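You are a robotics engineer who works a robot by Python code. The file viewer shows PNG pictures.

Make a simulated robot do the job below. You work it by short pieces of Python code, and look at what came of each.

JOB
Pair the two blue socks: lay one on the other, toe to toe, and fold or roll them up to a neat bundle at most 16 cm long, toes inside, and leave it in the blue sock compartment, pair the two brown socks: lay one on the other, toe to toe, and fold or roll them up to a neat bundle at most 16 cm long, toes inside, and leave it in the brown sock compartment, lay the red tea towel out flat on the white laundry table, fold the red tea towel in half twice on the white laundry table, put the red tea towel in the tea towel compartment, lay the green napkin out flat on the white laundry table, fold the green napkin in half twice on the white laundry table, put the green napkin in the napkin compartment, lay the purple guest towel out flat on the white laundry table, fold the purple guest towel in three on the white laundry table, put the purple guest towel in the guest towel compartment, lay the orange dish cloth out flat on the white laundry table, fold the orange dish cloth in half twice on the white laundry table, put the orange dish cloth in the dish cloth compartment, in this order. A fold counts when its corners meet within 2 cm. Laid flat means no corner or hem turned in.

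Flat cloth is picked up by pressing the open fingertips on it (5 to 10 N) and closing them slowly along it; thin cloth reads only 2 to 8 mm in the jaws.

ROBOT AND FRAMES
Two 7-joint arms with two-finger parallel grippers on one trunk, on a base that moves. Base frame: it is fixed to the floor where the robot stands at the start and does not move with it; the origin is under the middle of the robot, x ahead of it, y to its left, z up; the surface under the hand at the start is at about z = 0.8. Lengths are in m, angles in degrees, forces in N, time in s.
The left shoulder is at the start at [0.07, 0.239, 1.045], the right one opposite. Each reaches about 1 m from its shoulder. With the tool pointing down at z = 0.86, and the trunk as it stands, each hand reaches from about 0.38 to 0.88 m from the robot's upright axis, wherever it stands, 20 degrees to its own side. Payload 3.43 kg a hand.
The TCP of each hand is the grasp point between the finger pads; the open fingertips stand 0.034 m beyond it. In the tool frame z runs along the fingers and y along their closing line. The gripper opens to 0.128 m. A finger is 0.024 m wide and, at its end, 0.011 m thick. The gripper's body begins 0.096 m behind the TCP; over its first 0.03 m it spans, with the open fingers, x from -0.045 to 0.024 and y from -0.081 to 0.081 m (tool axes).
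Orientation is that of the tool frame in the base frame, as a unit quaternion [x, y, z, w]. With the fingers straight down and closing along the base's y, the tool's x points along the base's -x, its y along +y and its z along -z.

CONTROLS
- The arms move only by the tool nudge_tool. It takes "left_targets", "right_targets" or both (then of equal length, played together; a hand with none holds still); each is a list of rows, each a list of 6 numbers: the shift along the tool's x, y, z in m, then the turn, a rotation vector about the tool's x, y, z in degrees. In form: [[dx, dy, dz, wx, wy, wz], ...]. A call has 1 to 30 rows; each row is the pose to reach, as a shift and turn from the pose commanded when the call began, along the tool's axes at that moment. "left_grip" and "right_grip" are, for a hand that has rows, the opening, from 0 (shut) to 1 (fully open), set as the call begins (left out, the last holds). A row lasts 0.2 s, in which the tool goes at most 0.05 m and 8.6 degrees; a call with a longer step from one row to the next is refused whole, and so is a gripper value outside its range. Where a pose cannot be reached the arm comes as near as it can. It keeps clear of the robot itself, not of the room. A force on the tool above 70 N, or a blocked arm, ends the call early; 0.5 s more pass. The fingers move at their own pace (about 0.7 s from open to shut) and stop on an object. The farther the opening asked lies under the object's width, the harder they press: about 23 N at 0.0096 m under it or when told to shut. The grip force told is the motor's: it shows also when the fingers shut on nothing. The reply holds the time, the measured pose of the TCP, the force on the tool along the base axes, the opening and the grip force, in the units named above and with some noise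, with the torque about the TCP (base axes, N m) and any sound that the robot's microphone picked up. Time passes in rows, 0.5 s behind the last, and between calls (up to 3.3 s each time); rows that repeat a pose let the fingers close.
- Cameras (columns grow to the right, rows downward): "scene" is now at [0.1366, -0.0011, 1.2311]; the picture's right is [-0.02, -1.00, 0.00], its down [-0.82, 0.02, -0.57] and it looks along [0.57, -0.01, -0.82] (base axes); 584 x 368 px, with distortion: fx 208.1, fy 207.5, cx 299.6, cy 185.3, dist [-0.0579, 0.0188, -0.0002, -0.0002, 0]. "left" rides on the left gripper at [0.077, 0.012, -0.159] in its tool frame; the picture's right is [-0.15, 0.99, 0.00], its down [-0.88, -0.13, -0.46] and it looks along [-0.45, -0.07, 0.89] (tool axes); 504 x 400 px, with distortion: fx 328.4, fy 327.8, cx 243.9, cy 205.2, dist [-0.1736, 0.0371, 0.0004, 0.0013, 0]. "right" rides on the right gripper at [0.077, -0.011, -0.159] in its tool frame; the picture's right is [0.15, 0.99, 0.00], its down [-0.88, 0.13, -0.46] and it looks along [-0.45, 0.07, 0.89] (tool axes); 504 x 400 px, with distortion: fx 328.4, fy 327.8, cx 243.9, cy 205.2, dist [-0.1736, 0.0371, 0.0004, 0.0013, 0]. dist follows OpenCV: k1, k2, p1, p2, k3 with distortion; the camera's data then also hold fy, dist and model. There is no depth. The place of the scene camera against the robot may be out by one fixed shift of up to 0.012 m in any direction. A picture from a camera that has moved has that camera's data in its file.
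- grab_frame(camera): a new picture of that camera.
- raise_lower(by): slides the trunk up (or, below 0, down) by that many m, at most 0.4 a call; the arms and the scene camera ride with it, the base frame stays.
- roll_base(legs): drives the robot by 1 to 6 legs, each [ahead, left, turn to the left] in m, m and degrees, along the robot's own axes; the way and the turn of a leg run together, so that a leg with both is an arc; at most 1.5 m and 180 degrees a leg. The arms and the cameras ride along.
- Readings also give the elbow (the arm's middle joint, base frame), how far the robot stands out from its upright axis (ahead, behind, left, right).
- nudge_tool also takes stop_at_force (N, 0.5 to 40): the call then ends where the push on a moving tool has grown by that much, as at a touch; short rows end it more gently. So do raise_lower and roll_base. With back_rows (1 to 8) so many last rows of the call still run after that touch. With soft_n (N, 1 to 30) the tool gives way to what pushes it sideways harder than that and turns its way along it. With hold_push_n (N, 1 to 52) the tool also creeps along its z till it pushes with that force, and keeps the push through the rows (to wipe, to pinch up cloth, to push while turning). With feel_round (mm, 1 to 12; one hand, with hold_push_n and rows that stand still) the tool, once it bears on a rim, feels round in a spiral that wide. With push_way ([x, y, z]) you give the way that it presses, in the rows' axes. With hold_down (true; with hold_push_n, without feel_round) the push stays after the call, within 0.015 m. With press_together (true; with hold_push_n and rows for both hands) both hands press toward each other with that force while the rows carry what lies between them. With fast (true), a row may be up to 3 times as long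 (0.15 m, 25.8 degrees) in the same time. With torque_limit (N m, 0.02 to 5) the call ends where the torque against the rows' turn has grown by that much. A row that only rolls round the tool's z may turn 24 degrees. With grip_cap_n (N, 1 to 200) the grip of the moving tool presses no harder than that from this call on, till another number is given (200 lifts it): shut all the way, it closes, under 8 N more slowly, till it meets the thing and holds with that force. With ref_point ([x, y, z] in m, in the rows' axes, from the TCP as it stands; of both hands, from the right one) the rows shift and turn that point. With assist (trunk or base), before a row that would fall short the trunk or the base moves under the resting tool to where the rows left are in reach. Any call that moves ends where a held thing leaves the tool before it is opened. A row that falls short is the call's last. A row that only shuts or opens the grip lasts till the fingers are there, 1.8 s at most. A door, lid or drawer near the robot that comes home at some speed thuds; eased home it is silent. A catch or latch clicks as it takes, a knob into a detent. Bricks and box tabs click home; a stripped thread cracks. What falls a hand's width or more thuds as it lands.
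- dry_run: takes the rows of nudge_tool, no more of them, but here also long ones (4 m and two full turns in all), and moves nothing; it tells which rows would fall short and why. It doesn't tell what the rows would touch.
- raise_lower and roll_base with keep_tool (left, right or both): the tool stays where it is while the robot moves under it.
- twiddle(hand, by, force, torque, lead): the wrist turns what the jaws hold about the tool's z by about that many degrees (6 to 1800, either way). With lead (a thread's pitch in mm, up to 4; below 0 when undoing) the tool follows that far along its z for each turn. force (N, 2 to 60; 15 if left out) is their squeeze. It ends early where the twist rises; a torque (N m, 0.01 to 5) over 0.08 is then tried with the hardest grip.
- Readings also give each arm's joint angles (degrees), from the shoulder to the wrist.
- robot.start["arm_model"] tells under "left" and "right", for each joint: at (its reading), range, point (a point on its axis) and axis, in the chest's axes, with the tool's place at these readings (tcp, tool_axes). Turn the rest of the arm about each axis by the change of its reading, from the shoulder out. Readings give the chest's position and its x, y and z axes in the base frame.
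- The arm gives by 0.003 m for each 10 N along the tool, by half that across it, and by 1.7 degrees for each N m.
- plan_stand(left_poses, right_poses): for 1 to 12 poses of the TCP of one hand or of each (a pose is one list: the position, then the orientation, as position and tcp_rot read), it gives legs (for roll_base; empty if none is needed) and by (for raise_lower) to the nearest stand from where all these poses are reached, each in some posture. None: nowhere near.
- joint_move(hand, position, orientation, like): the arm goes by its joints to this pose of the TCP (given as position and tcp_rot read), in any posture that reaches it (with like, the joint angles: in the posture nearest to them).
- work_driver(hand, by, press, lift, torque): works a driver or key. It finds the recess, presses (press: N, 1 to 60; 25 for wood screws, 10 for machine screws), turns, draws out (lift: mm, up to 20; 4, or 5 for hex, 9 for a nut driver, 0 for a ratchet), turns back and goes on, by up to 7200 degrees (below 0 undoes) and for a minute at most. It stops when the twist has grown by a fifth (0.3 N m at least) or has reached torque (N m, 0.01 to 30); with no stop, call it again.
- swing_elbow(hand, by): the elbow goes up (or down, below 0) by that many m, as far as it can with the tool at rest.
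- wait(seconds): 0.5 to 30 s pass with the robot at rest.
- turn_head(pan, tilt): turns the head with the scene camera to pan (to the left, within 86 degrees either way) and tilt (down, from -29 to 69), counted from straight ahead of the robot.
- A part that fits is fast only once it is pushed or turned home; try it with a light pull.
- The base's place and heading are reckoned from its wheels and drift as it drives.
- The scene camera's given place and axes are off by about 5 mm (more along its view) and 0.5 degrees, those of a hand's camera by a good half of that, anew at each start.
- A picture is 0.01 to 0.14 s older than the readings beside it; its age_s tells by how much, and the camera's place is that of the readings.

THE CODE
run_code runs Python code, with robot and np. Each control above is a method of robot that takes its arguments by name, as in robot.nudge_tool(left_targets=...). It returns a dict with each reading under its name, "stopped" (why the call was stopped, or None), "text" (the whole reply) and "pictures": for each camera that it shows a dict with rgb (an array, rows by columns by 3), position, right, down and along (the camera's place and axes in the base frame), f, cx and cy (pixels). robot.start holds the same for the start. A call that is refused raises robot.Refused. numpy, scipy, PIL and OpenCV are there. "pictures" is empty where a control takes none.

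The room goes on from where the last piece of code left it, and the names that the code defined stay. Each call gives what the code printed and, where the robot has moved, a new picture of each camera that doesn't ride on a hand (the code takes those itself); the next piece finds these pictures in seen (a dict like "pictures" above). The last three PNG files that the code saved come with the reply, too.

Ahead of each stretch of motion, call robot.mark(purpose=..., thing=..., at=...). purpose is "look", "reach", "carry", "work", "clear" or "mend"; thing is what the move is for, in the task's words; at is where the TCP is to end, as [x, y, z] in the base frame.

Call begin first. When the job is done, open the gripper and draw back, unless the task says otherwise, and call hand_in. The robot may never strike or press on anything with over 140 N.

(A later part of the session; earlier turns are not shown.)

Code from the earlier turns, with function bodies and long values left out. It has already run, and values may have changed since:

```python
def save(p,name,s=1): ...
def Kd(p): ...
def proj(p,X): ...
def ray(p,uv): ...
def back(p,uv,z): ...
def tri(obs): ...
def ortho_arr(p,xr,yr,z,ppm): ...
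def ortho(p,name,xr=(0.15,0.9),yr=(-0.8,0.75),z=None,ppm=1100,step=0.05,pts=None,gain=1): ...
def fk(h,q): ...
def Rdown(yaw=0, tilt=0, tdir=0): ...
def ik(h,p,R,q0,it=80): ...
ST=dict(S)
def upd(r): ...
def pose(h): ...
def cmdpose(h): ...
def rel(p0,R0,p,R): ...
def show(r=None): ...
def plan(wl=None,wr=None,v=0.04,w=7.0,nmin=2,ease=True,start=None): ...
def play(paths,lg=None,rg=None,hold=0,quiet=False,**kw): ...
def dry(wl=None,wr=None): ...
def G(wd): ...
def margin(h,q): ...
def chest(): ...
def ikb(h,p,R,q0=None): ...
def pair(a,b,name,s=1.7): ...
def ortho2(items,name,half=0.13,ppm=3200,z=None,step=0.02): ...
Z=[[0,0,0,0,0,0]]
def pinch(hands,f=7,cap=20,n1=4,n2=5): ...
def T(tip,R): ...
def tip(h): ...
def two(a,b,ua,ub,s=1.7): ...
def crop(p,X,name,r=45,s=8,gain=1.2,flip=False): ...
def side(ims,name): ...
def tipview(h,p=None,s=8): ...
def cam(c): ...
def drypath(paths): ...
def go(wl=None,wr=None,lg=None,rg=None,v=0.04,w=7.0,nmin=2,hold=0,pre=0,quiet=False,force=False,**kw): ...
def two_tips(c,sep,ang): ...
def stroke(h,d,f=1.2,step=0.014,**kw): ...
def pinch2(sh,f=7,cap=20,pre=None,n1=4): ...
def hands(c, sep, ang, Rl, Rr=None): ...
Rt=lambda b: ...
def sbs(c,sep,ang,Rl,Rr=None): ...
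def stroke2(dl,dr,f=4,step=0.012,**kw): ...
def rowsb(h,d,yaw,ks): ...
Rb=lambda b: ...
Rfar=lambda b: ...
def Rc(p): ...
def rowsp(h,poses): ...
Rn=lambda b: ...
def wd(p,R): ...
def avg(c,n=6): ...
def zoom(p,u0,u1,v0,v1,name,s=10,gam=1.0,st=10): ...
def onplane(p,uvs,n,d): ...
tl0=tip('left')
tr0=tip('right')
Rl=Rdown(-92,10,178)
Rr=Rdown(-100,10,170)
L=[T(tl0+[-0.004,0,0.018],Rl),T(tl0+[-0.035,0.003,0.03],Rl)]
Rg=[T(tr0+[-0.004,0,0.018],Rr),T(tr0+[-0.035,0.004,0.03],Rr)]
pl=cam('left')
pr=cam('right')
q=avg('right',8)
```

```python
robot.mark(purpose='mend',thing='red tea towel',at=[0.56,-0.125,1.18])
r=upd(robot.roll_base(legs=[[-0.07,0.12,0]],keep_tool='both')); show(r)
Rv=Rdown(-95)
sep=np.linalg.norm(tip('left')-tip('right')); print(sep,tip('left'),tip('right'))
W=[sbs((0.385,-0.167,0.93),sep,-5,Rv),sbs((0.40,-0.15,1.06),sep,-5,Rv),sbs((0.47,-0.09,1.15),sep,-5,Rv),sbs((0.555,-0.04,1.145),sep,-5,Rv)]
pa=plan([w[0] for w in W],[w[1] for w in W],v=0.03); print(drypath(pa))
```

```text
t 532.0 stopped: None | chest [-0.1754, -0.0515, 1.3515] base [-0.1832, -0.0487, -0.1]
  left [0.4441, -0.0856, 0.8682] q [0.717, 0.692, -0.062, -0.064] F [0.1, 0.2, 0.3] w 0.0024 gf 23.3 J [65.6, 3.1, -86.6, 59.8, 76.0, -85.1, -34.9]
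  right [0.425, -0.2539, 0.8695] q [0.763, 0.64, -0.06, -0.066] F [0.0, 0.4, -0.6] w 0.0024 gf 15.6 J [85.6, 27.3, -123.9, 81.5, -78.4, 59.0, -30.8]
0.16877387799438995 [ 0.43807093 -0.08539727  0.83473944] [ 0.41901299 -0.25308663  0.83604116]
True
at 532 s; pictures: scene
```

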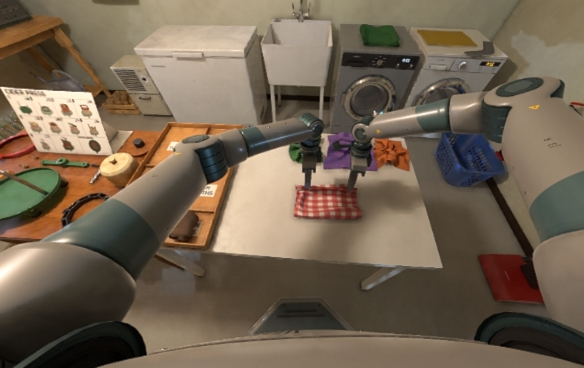

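```python
W[-1]=sbs((0.545,-0.04,1.14),sep,-5,Rv)
r=go([w[0] for w in W],[w[1] for w in W],v=0.03)
ps=cam('scene'); zoom(ps,240,360,90,210,'e.png',s=8); pl=cam('left'); pr=cam('right'); pair(pl,pr,'h.png')
```

```text
t 535.9 stopped: None | chest [-0.1748, -0.0493, 1.3527] base [-0.1832, -0.0487, -0.1]
  left [0.5492, 0.0464, 1.173] q [0.739, 0.674, -0.001, 0.002] F [-0.5, 0.5, 0.7] w 0.0024 gf 22.9 J [90.0, 17.2, -79.5, 68.3, 85.9, -99.4, -44.2]
  right [0.5373, -0.1253, 1.1748] q [0.737, 0.676, 0.001, -0.002] F [-0.3, 0.1, 0.6] w 0.0025 gf 15.4 J [105.7, 14.1, -109.8, 69.9, -70.2, 80.6, -33.7]
  >> left joints allow a turn about the tool's z of: [120.0, -220.0] / right joints allow a turn about the tool's z of: [220.0, -140.0]
at 537 s; pictures: scene, e.png, h.png
```

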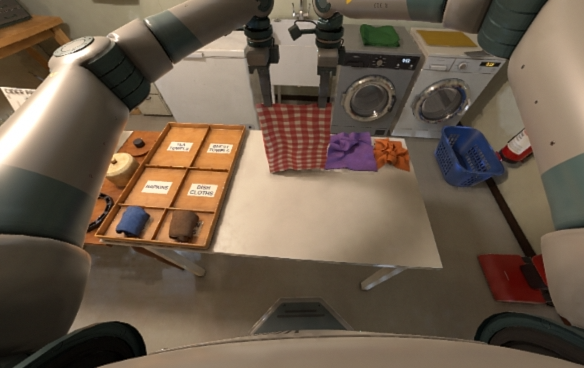

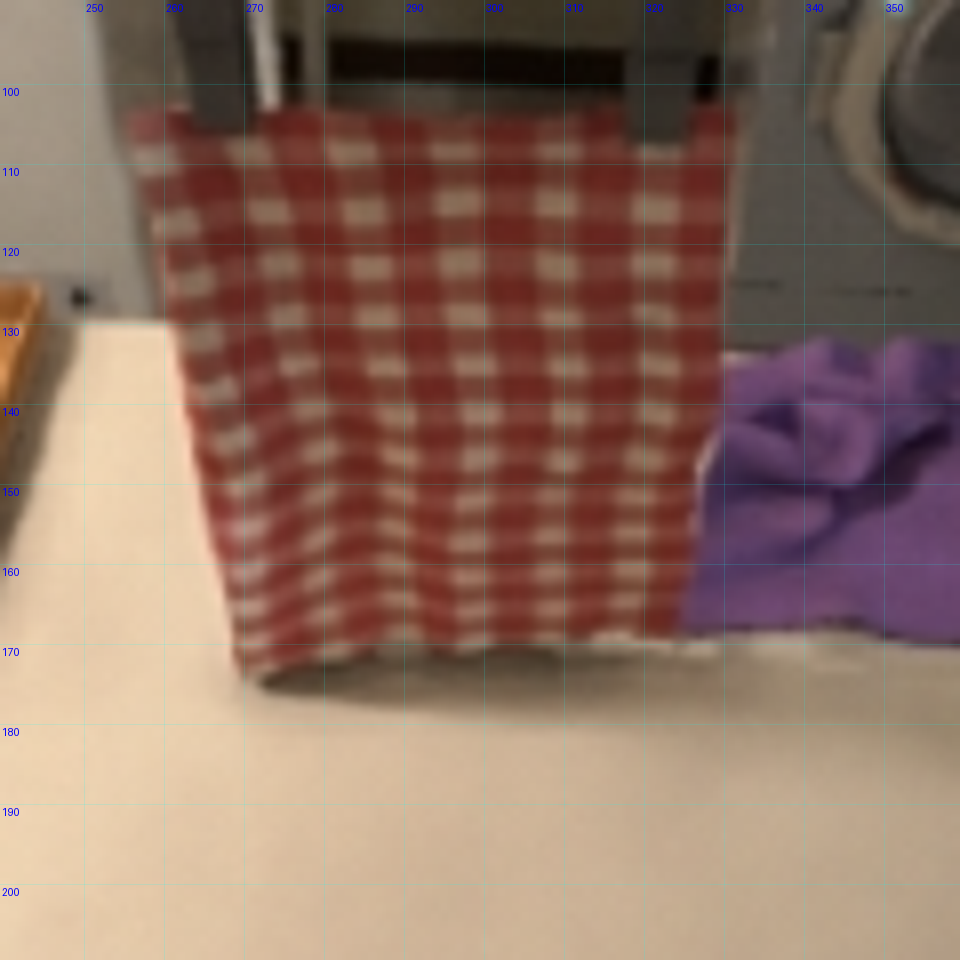

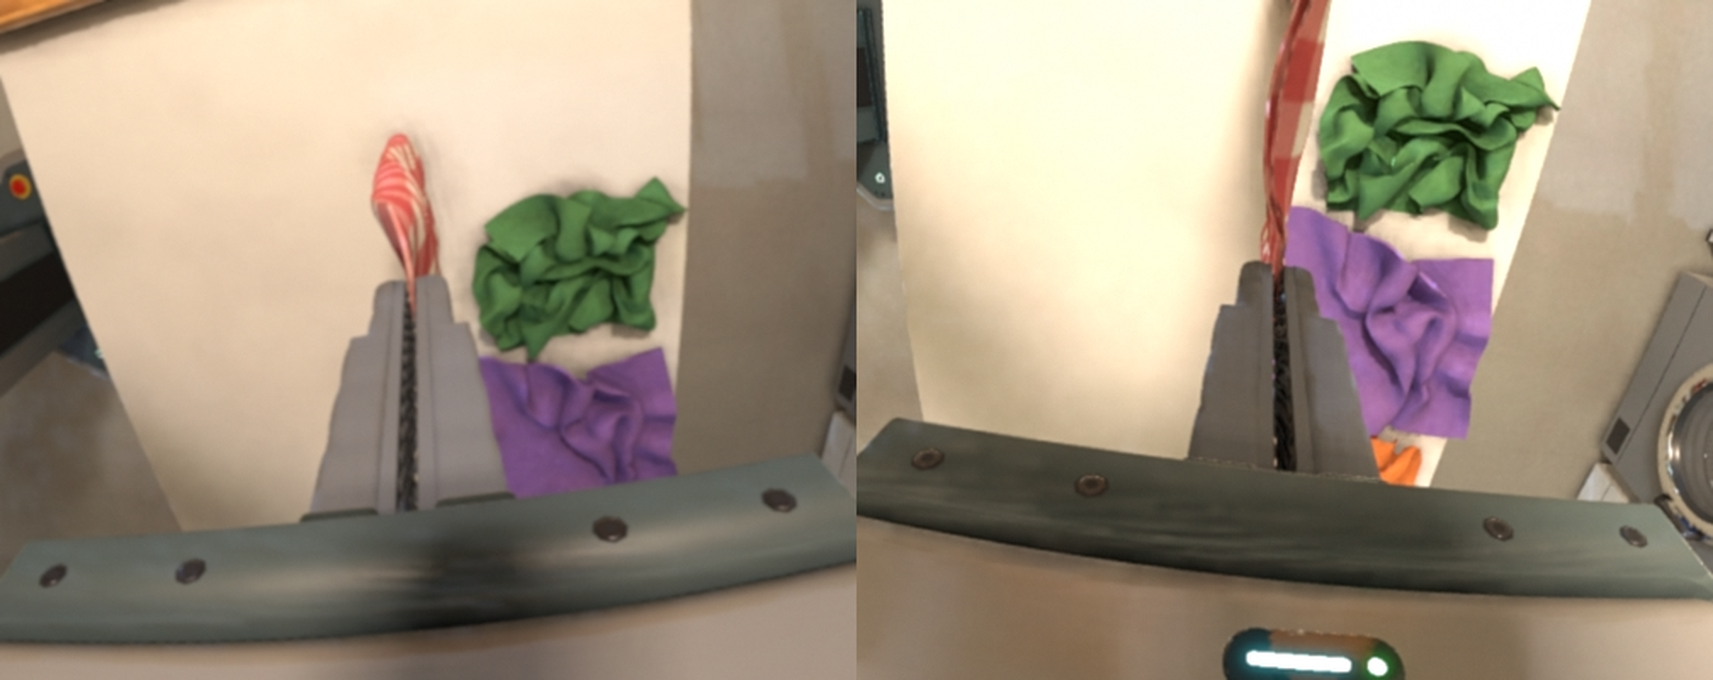

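```python
def along(s,z,c0=(0.545,-0.04),ang=-5): return (c0[0]+s*np.cos(np.radians(ang)),c0[1]+s*np.sin(np.radians(ang)),z)
W=[sbs(along(-0.05,1.118),sep,-5,Rn(3)),sbs(along(-0.15,1.03),sep,-5,Rn(8)),sbs(along(-0.25,0.925),sep,-5,Rn(10)),sbs(along(-0.315,0.84),sep,-5,Rn(10))]
robot.mark(purpose='mend',thing='red tea towel',at=[float(v) for v in W[-1][1][0]])
r=go([w[0] for w in W],[w[1] for w in W],v=0.025)
ps=cam('scene'); pl=cam('left'); pr=cam('right'); pair(pl,pr,'h.png'); ortho(ps,'o.png',xr=(0.18,0.62),yr=(-0.25,0.17),ppm=2200)
```

```text
t 541.6 stopped: None | chest [-0.177, -0.048, 1.3503] base [-0.1832, -0.0487, -0.1]
  left [0.2341, 0.0717, 0.8735] q [0.732, 0.676, 0.058, 0.063] F [0.4, -0.4, -0.2] w 0.0024 gf 23.3 J [58.1, 35.1, -98.3, 127.8, 42.7, -86.5, 2.3]
  right [0.2177, -0.0948, 0.8719] q [0.735, 0.672, 0.058, 0.068] F [-0.1, -0.2, 0.0] w 0.0025 gf 15.7 J [81.7, 12.1, -127.5, 123.9, -129.9, 70.6, 40.4]
  >> left joints allow a turn about the tool's z of: [210.0, -220.0] / right joints allow a turn about the tool's z of: [190.0, -230.0]
at 542 s; pictures: scene, h.png, o.png
```

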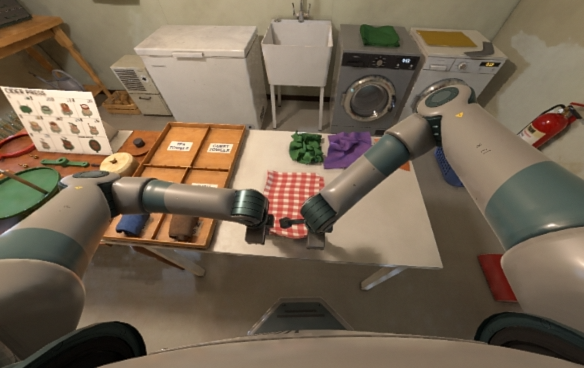

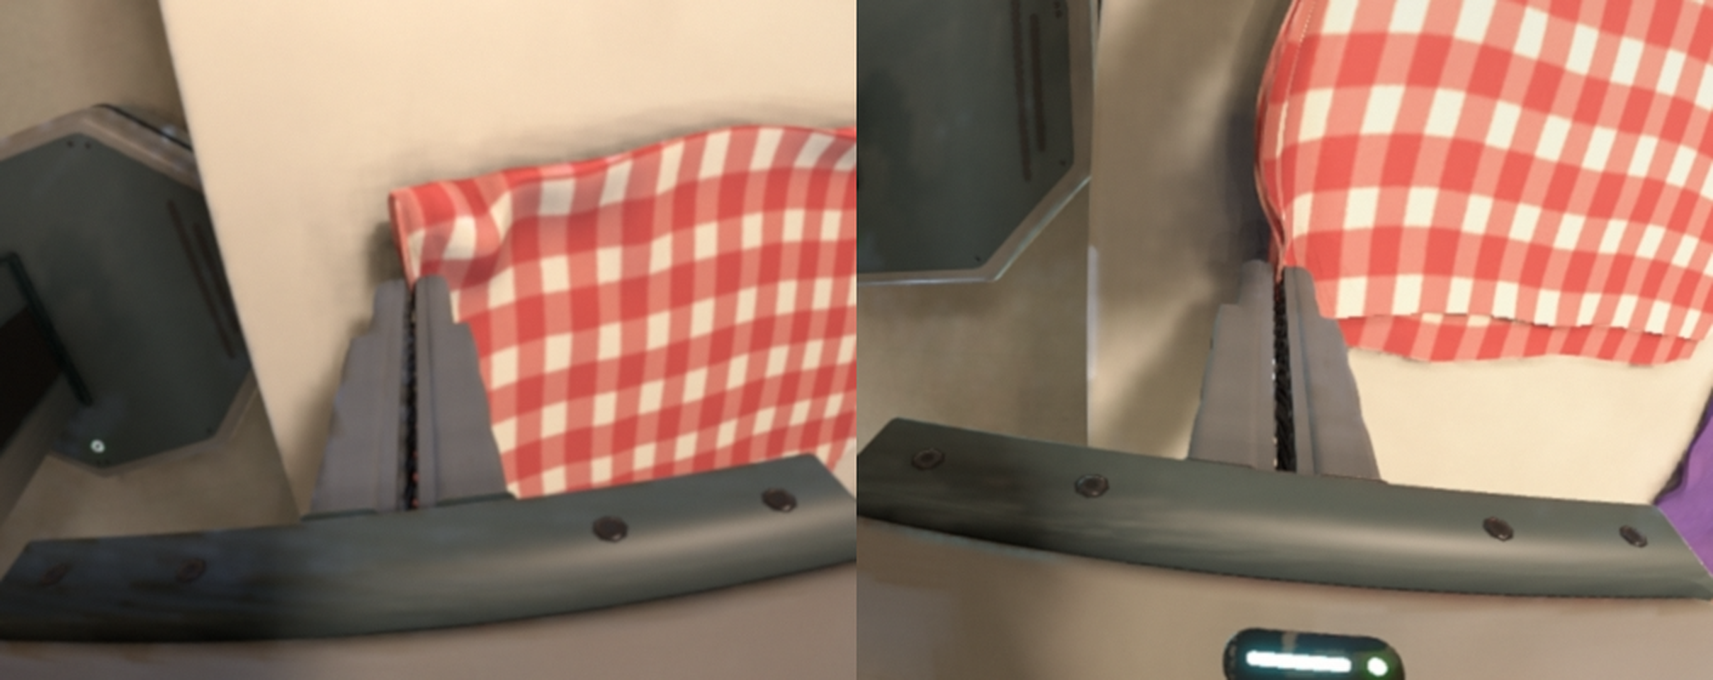

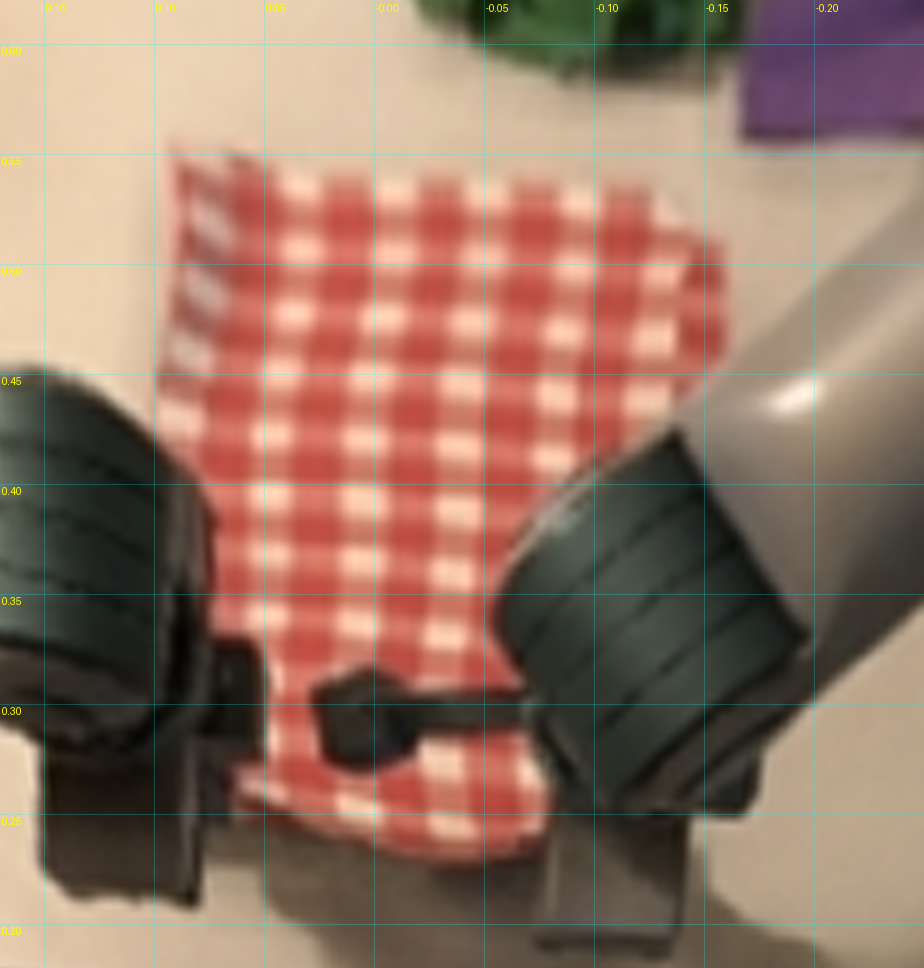

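```python
W=[sbs(along(-0.335,0.824),sep,-5,Rn(14)),sbs(along(-0.345,0.812),sep,-5,Rn(18))]
robot.mark(purpose='mend',thing='red tea towel',at=[float(v) for v in W[-1][1][0]])
r=go([w[0] for w in W],[w[1] for w in W],v=0.015,quiet=True)
a=[T(along(-0.355,0.82,(0.5523,0.044)),Rn(18)),T(along(-0.37,0.86,(0.5523,0.044)),Rn(10)),T((0.27,0.17,0.93),Rdown(-95))]
b=[T(along(-0.355,0.82,(0.5377,-0.124)),Rn(18)),T(along(-0.37,0.86,(0.5377,-0.124)),Rn(10)),T((0.33,-0.16,0.95),Rdown(-95))]
robot.mark(purpose='clear',thing='red tea towel',at=[float(v) for v in b[-1][0]])
r=go(a,b,lg=G(0.04),rg=G(0.04),v=0.025,pre=1)
ps=cam('scene'); pl=cam('left'); pr=cam('right'); pair(pl,pr,'h.png'); ortho(pr,'o.png',xr=(0.15,0.6),yr=(-0.22,0.14),ppm=2400,z=0.803,step=0.02)
```

```text
t 546.9 stopped: None | chest [-0.1768, -0.0484, 1.3509] base [-0.1832, -0.0487, -0.1]
  left [0.2703, 0.1698, 0.9632] q [0.739, 0.674, -0.001, -0.001] F [-0.1, -0.7, -0.2] w 0.0395 gf 0.1 J [69.4, 49.3, -91.2, 127.3, 69.0, -84.9, -15.9]
  right [0.3287, -0.1594, 0.9826] q [0.736, 0.677, -0.005, -0.001] F [-0.4, 0.2, -0.2] w 0.0398 gf 0.0 J [96.2, 26.3, -120.1, 114.3, -96.2, 63.2, 2.6]
  >> left joints allow a turn about the tool's z of: [160.0, -200.0] / right joints allow a turn about the tool's z of: [170.0, -170.0]
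at 547 s; pictures: scene, h.png, o.png
```

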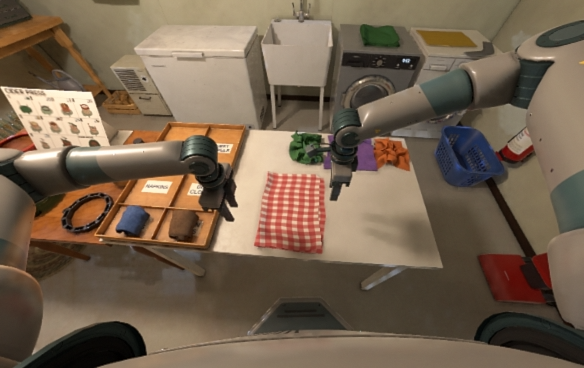

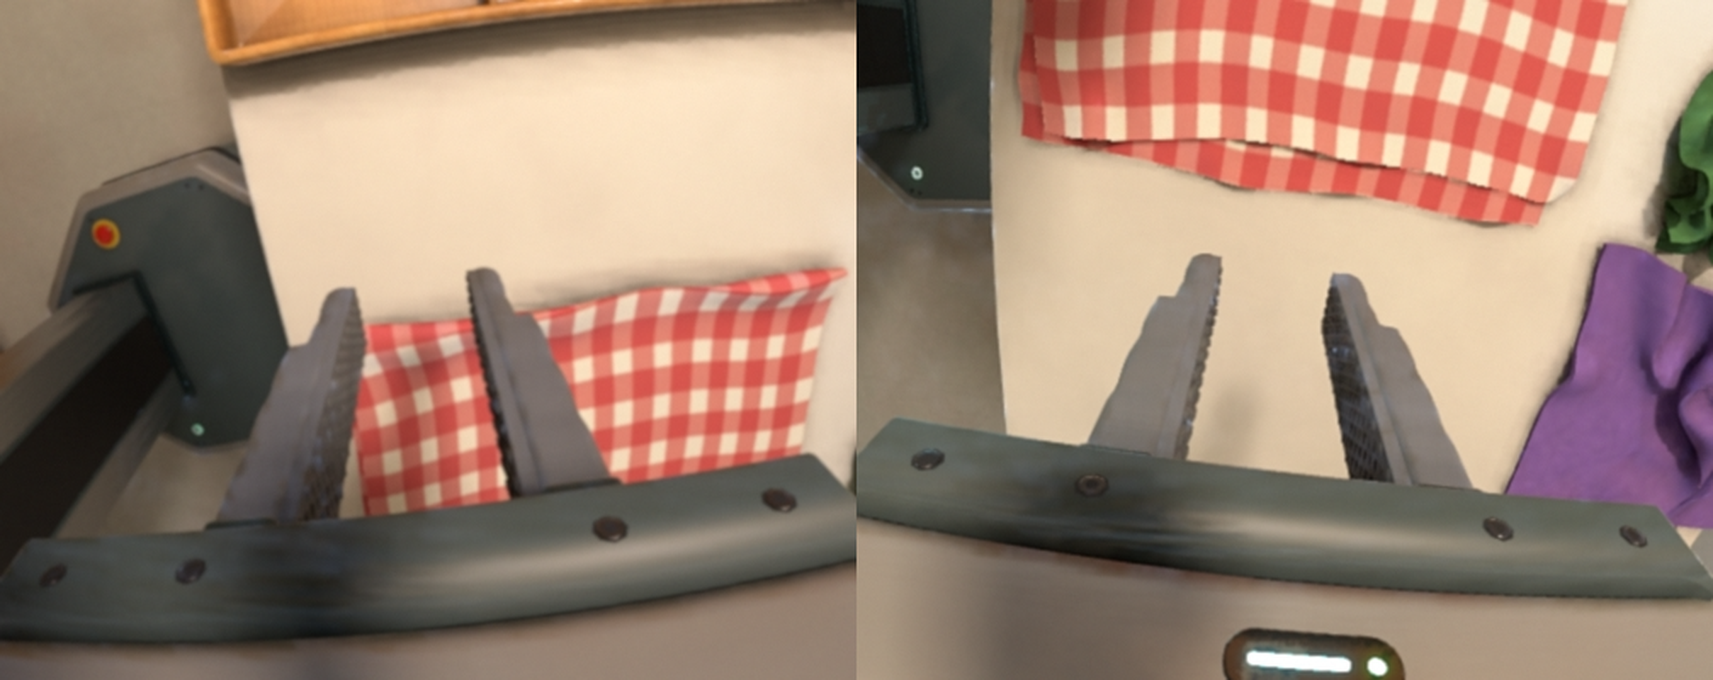

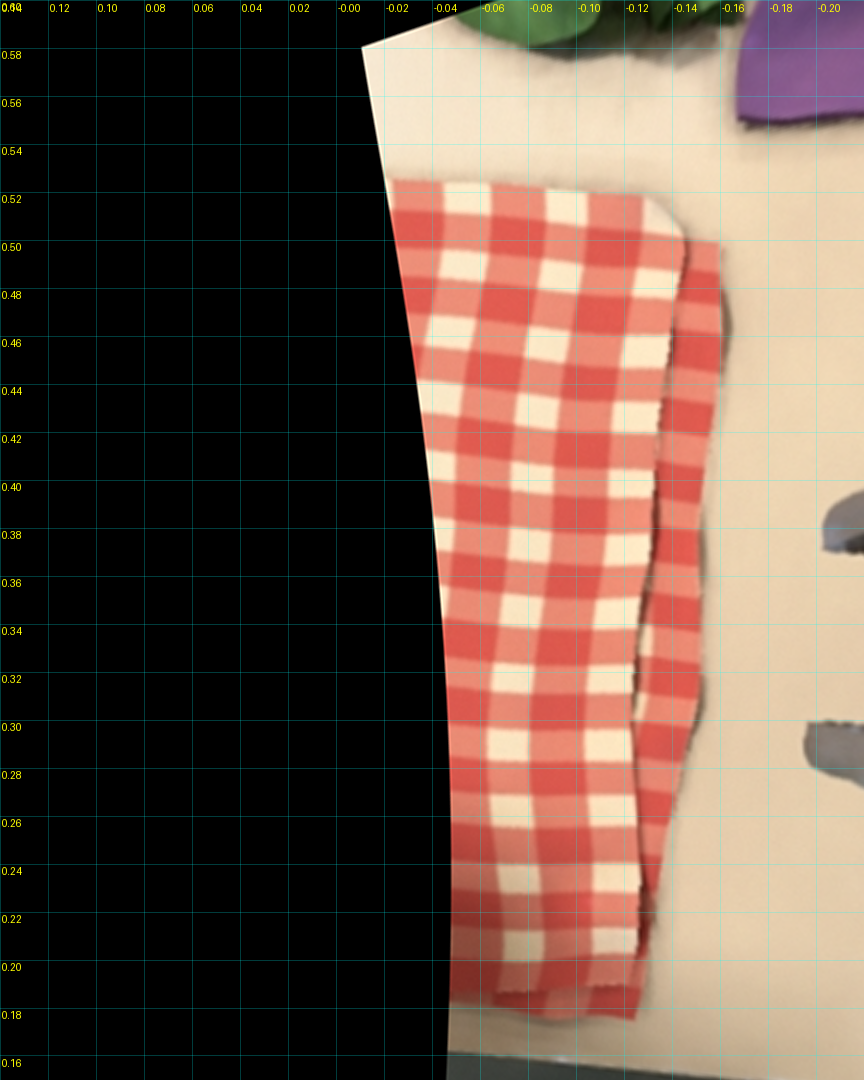

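```python
q=avg('right',6); side([zoom(q,380,440,85,145,None,s=14,gam=0.9),zoom(cam('scene'),305,335,165,195,None,s=28)],'c.png')
for yaw,tl,td in((-218,35,142),(-218,25,142),(-180,30,180),(-250,35,110)):
    e=np.array([np.cos(np.radians(td)),np.sin(np.radians(td)),0])
    P=T(np.array([0.51,-0.145,0.83])-0.02*e,Rdown(yaw,tl,td)); print(yaw,tl,ikb('right',*P))
```

```text
-218 35 (array([  71.7,    5.3, -112.2,   19.6,  -45.6,   85.2,   45.4]), np.float64(0.0432), 17.6)
-218 25 (array([  71.9,    1.9, -112.7,   16.1,  -52.7,   81.8,   46.6]), np.float64(0.012), 14.1)
-180 30 (array([  73.3,   -3.4, -115.8,   17. ,  -59.8,   90.9,   18.4]), np.float64(0.0634), 15.0)
-250 35 (array([  72.3,   16.8, -112. ,   37.6,  -39.6,   65.5,   72.5]), np.float64(0.0), 35.0)
at 547 s; pictures: c.png
```

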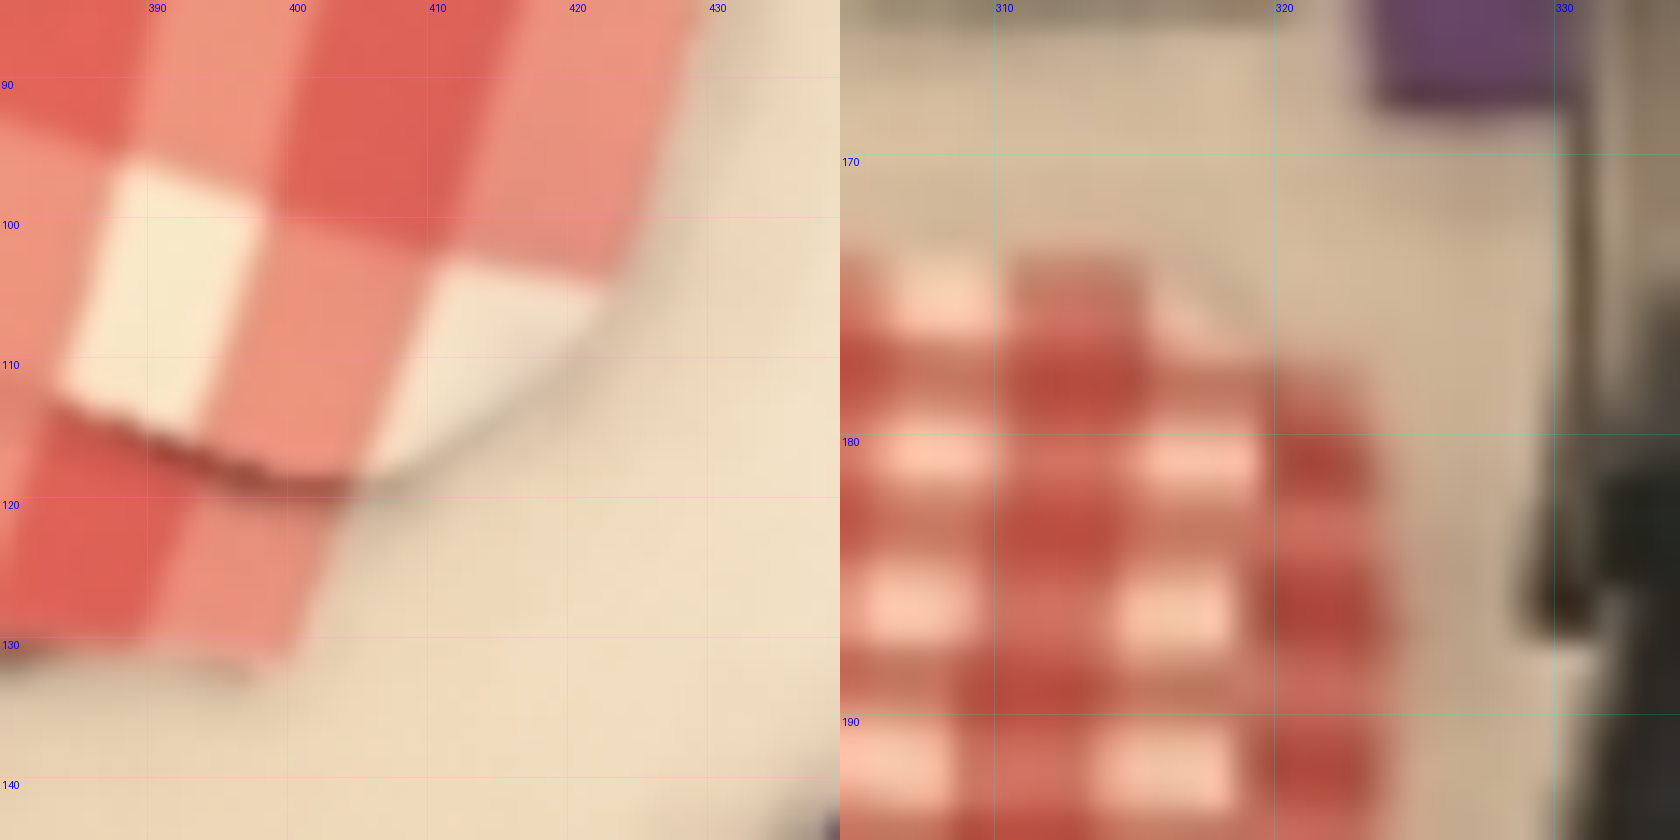

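```python
Rl=Rdown(-3); Rr=Rdown(-139)
cl=np.array([0.295,-0.082]); cr=np.array([0.474,-0.100])
L=[T((0.28,0.03,0.89),Rdown(-45)),T((*cl,0.835),Rl),T((*cl,0.807),Rl)]; Rg=[T((0.43,-0.14,0.89),Rdown(-120)),T((*cr,0.835),Rr),T((*cr,0.807),Rr)]
robot.mark(purpose='mend',thing='red tea towel',at=[float(v) for v in Rg[-1][0]])
r=go(L,Rg,lg=G(0.046),rg=G(0.046),v=0.035,w=8,quiet=True)
r=pinch(['left','right'],f=6,cap=18)
pl=cam('left'); pr=cam('right'); pair(pl,pr,'h.png')
```

```text
pressed [('left', [0.295, -0.0825, 0.837], [-0.7, 1.5, 5.3]), ('right', [0.4761, -0.1009, 0.8359], [-0.9, -0.5, 6.0])]
t 554.4 stopped: None | chest [-0.1772, -0.0497, 1.351] base [-0.1832, -0.0487, -0.1]
  left [0.2957, -0.0834, 0.836] q [0.025, 1.0, 0.0, 0.003] F [-0.8, -0.2, 5.5] w 0.0023 gf 23.1 J [50.3, 12.1, -83.2, 96.9, 50.8, -91.8, 79.0]
  right [0.4766, -0.1017, 0.8376] q [0.938, 0.348, 0.004, 0.0] F [0.6, -1.4, 5.3] w 0.0024 gf 23.1 J [78.5, 9.7, -117.8, 67.8, -90.4, 57.9, 20.2]
  >> left joints allow a turn about the tool's z of: [270.0, -130.0] / right joints allow a turn about the tool's z of: [150.0, -190.0]
at 554 s; pictures: scene, h.png
```

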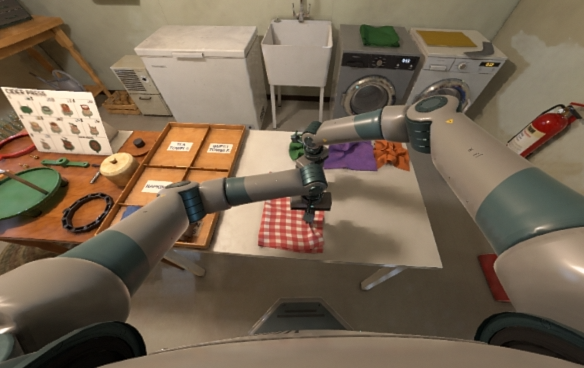

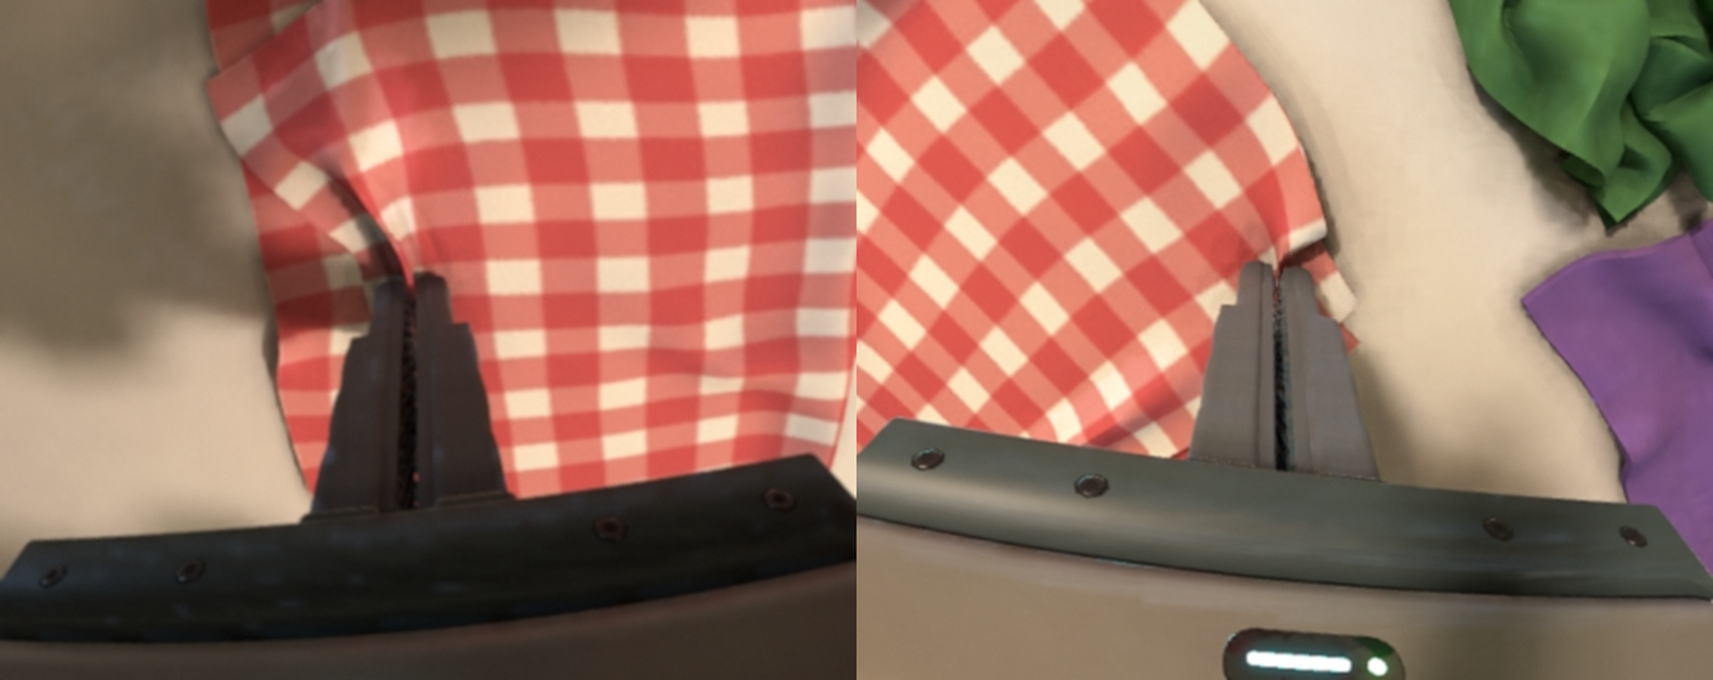

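```python
q=avg('right',6); zoom(q,235,325,110,230,'c.png',s=9,gam=0.8)
ortho2([(pl,(0.28,-0.10)),(q,(0.48,-0.11))],'o.png',half=0.09,ppm=4500,z=0.803,step=0.01)
```

```text
at 554 s; pictures: c.png, o.png
```

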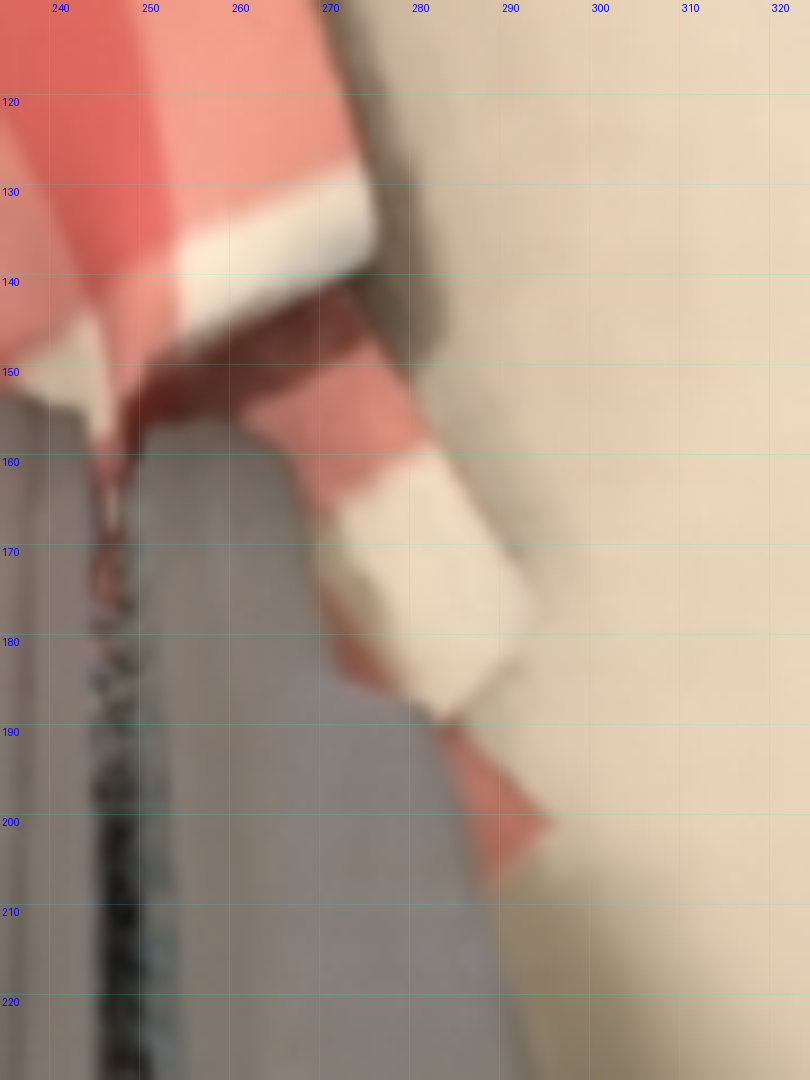

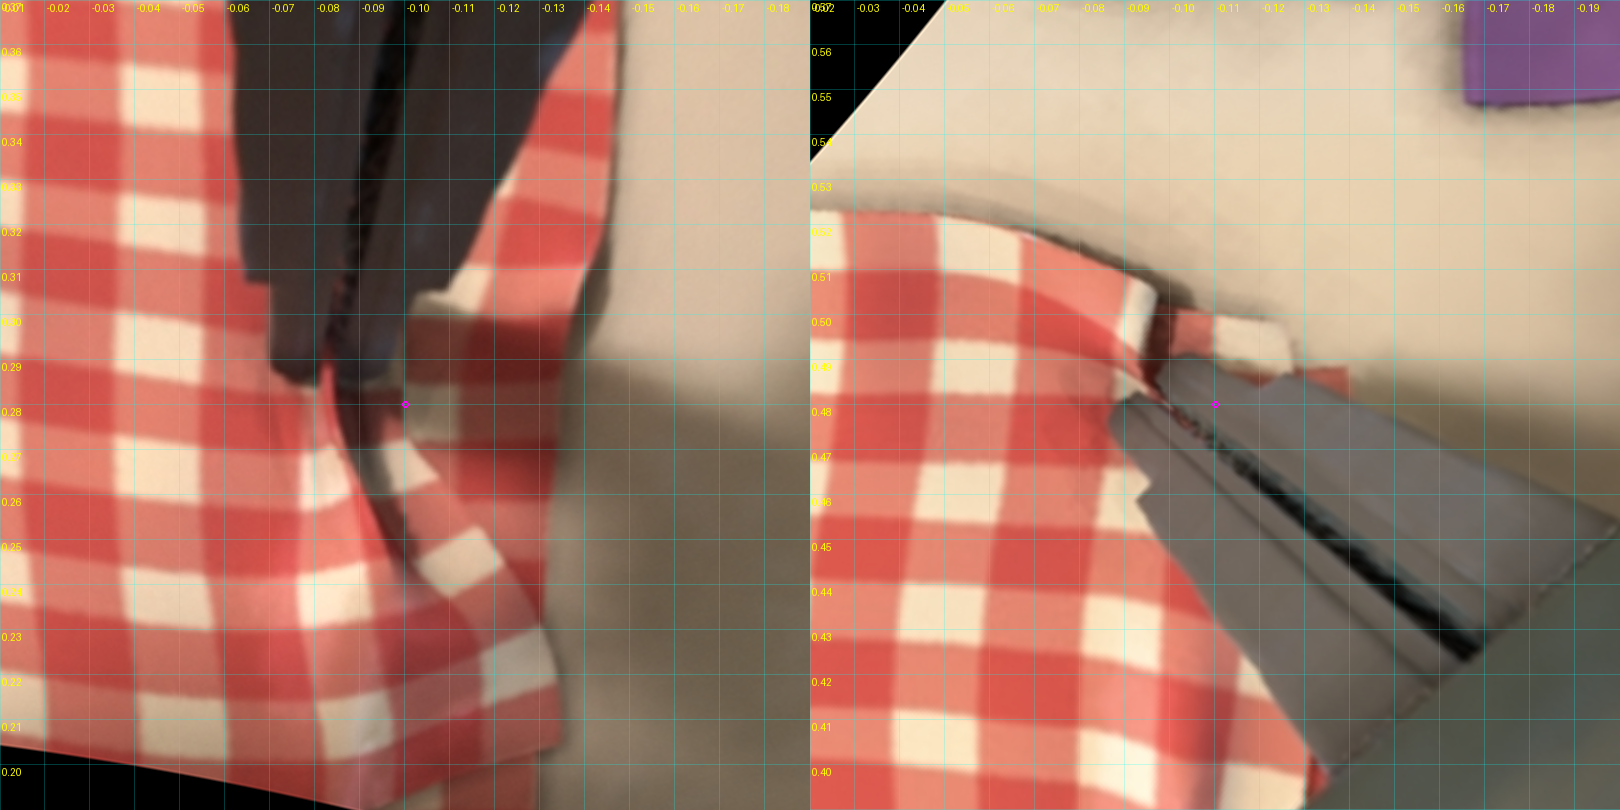

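```python
dl=np.array([-0.010,-0.024]); dr=np.array([-0.017,-0.018])
L=[T((*cl,0.815),Rl),T((*(cl+dl*1.15),0.818),Rl),T((*(cl+dl),0.808),Rl)]; Rg=[T((*cr,0.815),Rr),T((*(cr+dr*1.15),0.818),Rr),T((*(cr+dr),0.808),Rr)]
robot.mark(purpose='mend',thing='red tea towel',at=[float(v) for v in Rg[-1][0]])
r=go(L,Rg,v=0.012)
pl=cam('left'); pr=cam('right'); pair(pl,pr,'h.png')
ortho2([(pl,(0.28,-0.10)),(pr,(0.48,-0.11))],'o.png',half=0.09,ppm=4500,z=0.803,step=0.01)
```

```text
t 556.2 stopped: None | chest [-0.1773, -0.0493, 1.3512] base [-0.1832, -0.0487, -0.1]
  left [0.2881, -0.1054, 0.8484] q [0.026, 1.0, -0.001, 0.001] F [3.6, 2.1, 16.4] w 0.0023 gf 23.1 J [50.4, 9.5, -82.6, 97.0, 50.9, -94.0, 80.7]
  right [0.4561, -0.1183, 0.8401] q [0.936, 0.351, -0.001, -0.002] F [0.5, -0.7, -0.4] w 0.0024 gf 23.0 J [79.5, 13.0, -118.6, 74.0, -92.1, 57.5, 22.8]
  >> left joints allow a turn about the tool's z of: [270.0, -130.0] / right joints allow a turn about the tool's z of: [150.0, -190.0]
at 557 s; pictures: scene, h.png, o.png
```

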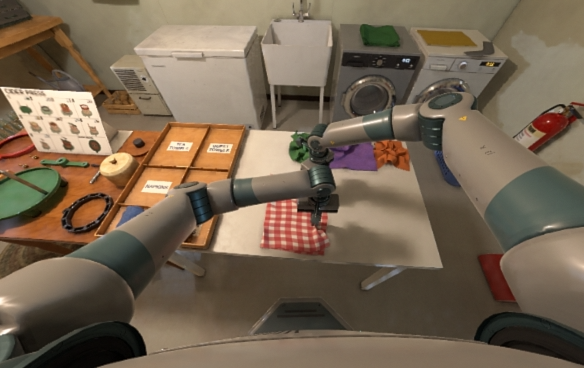

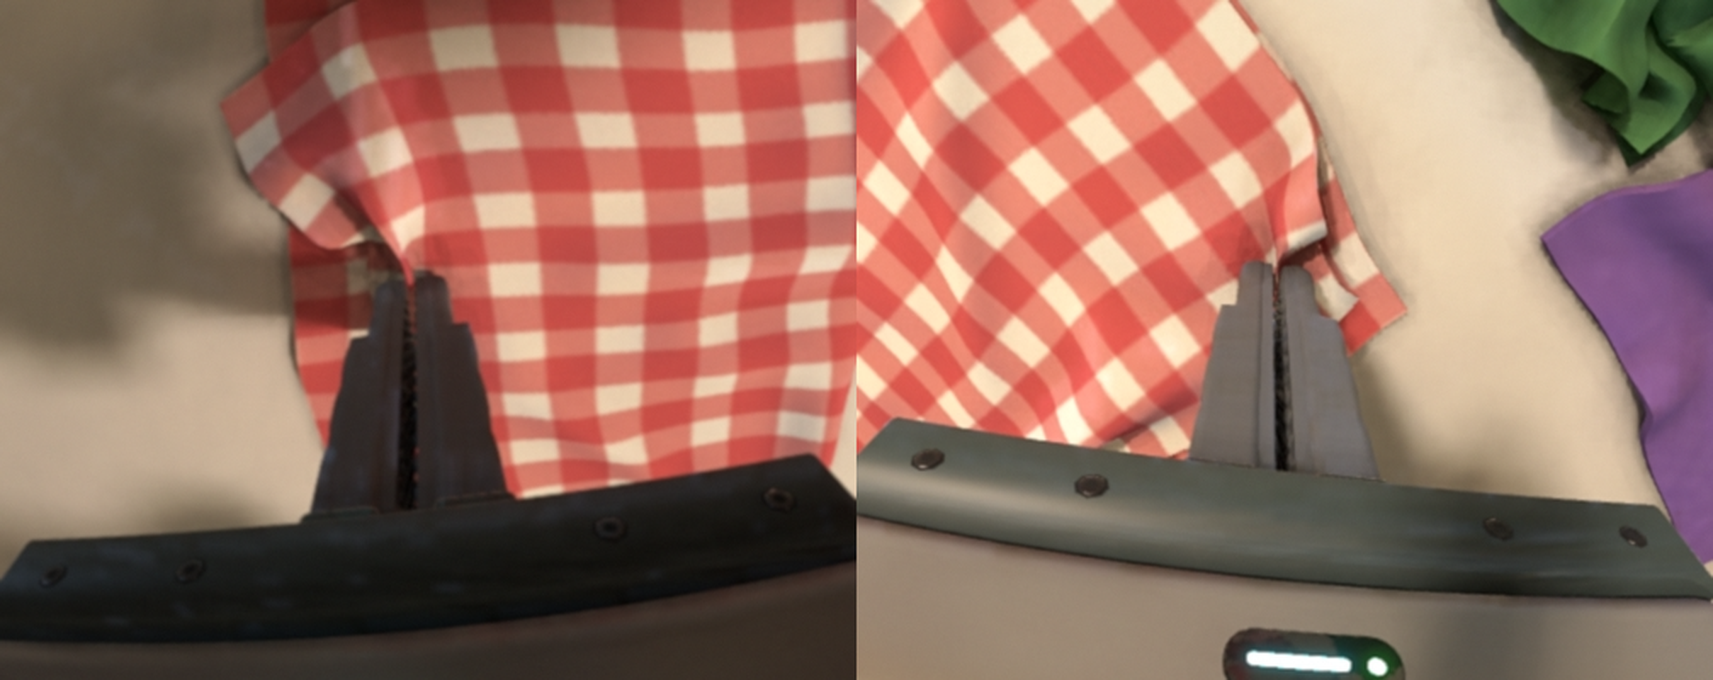

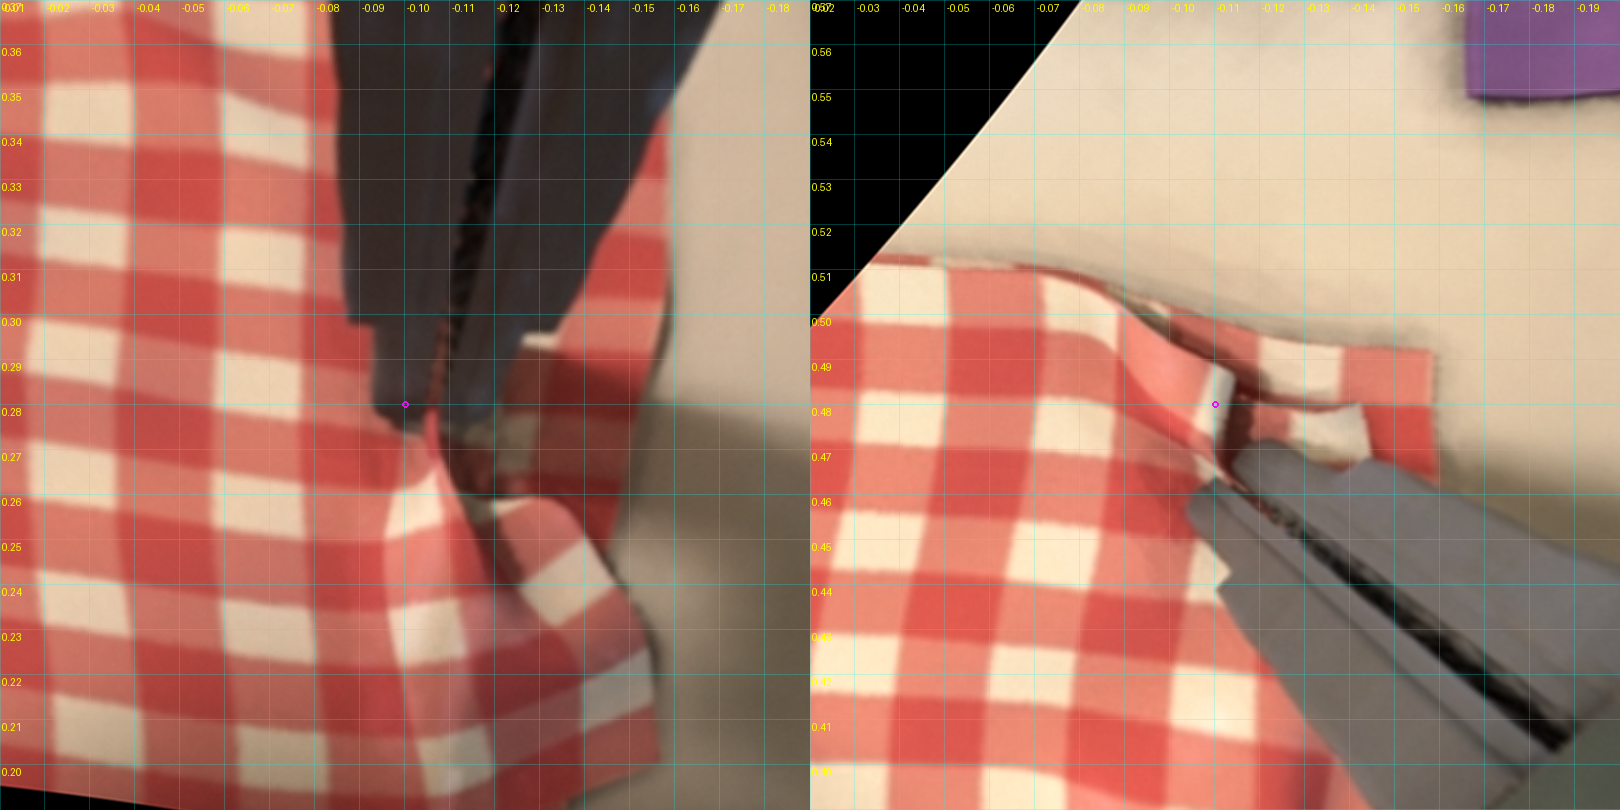

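```python
robot.mark(purpose='mend',thing='red tea towel',at=[0.456,-0.118,0.837])
r=upd(robot.nudge_tool(right_targets=Z*3,hold_push_n=2.5)); print(ST['right_position'],ST['right_contact_force'])
r=upd(robot.nudge_tool(right_targets=Z*4,hold_push_n=2.5,right_grip=G(0.048))); print(ST['right_position'],ST['right_contact_force'])
pL=tip('left'); pR=tip('right')
L=[T(pL+[0,0,0.008],Rl),T(pL+[0,0.01,0.05],Rl),T((0.24,0.045,0.90),Rdown(-80))]; Rg=[T(pR+[0,0,0.012],Rr),T(pR+[-0.01,-0.01,0.06],Rr),T((0.33,-0.18,0.95),Rdown(-95))]
robot.mark(purpose='clear',thing='red tea towel',at=[float(v) for v in Rg[-1][0]])
r=go(L,Rg,lg=G(0.046),v=0.025,w=8,pre=1)
ps=cam('scene'); pl=cam('left'); pr=cam('right'); pair(pl,pr,'h.png'); ortho(pr,'o.png',xr=(0.15,0.6),yr=(-0.22,0.0),ppm=2600,z=0.803,step=0.02)
```

```text
[0.4557, -0.1176, 0.8379] [0.0, 0.2, 0.7]
[0.4561, -0.1178, 0.8382] [-0.8, 0.6, 0.4]
t 567.4 stopped: None | chest [-0.1768, -0.0494, 1.3511] base [-0.1832, -0.0487, -0.1]
  left [0.2405, 0.0437, 0.9358] q [0.643, 0.766, -0.003, -0.001] F [-0.2, -0.8, 0.8] w 0.0466 gf 0.0 J [64.3, 31.2, -91.6, 125.2, 63.4, -90.4, 14.5]
  right [0.3301, -0.1783, 0.9827] q [0.738, 0.674, -0.001, 0.001] F [0.2, 0.1, 0.4] w 0.0483 gf 0.1 J [96.0, 29.1, -120.1, 115.3, -97.5, 63.3, 1.6]
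  >> left joints allow a turn about the tool's z of: [210.0, -170.0] / right joints allow a turn about the tool's z of: [170.0, -170.0]
at 567 s; pictures: scene, h.png, o.png
```

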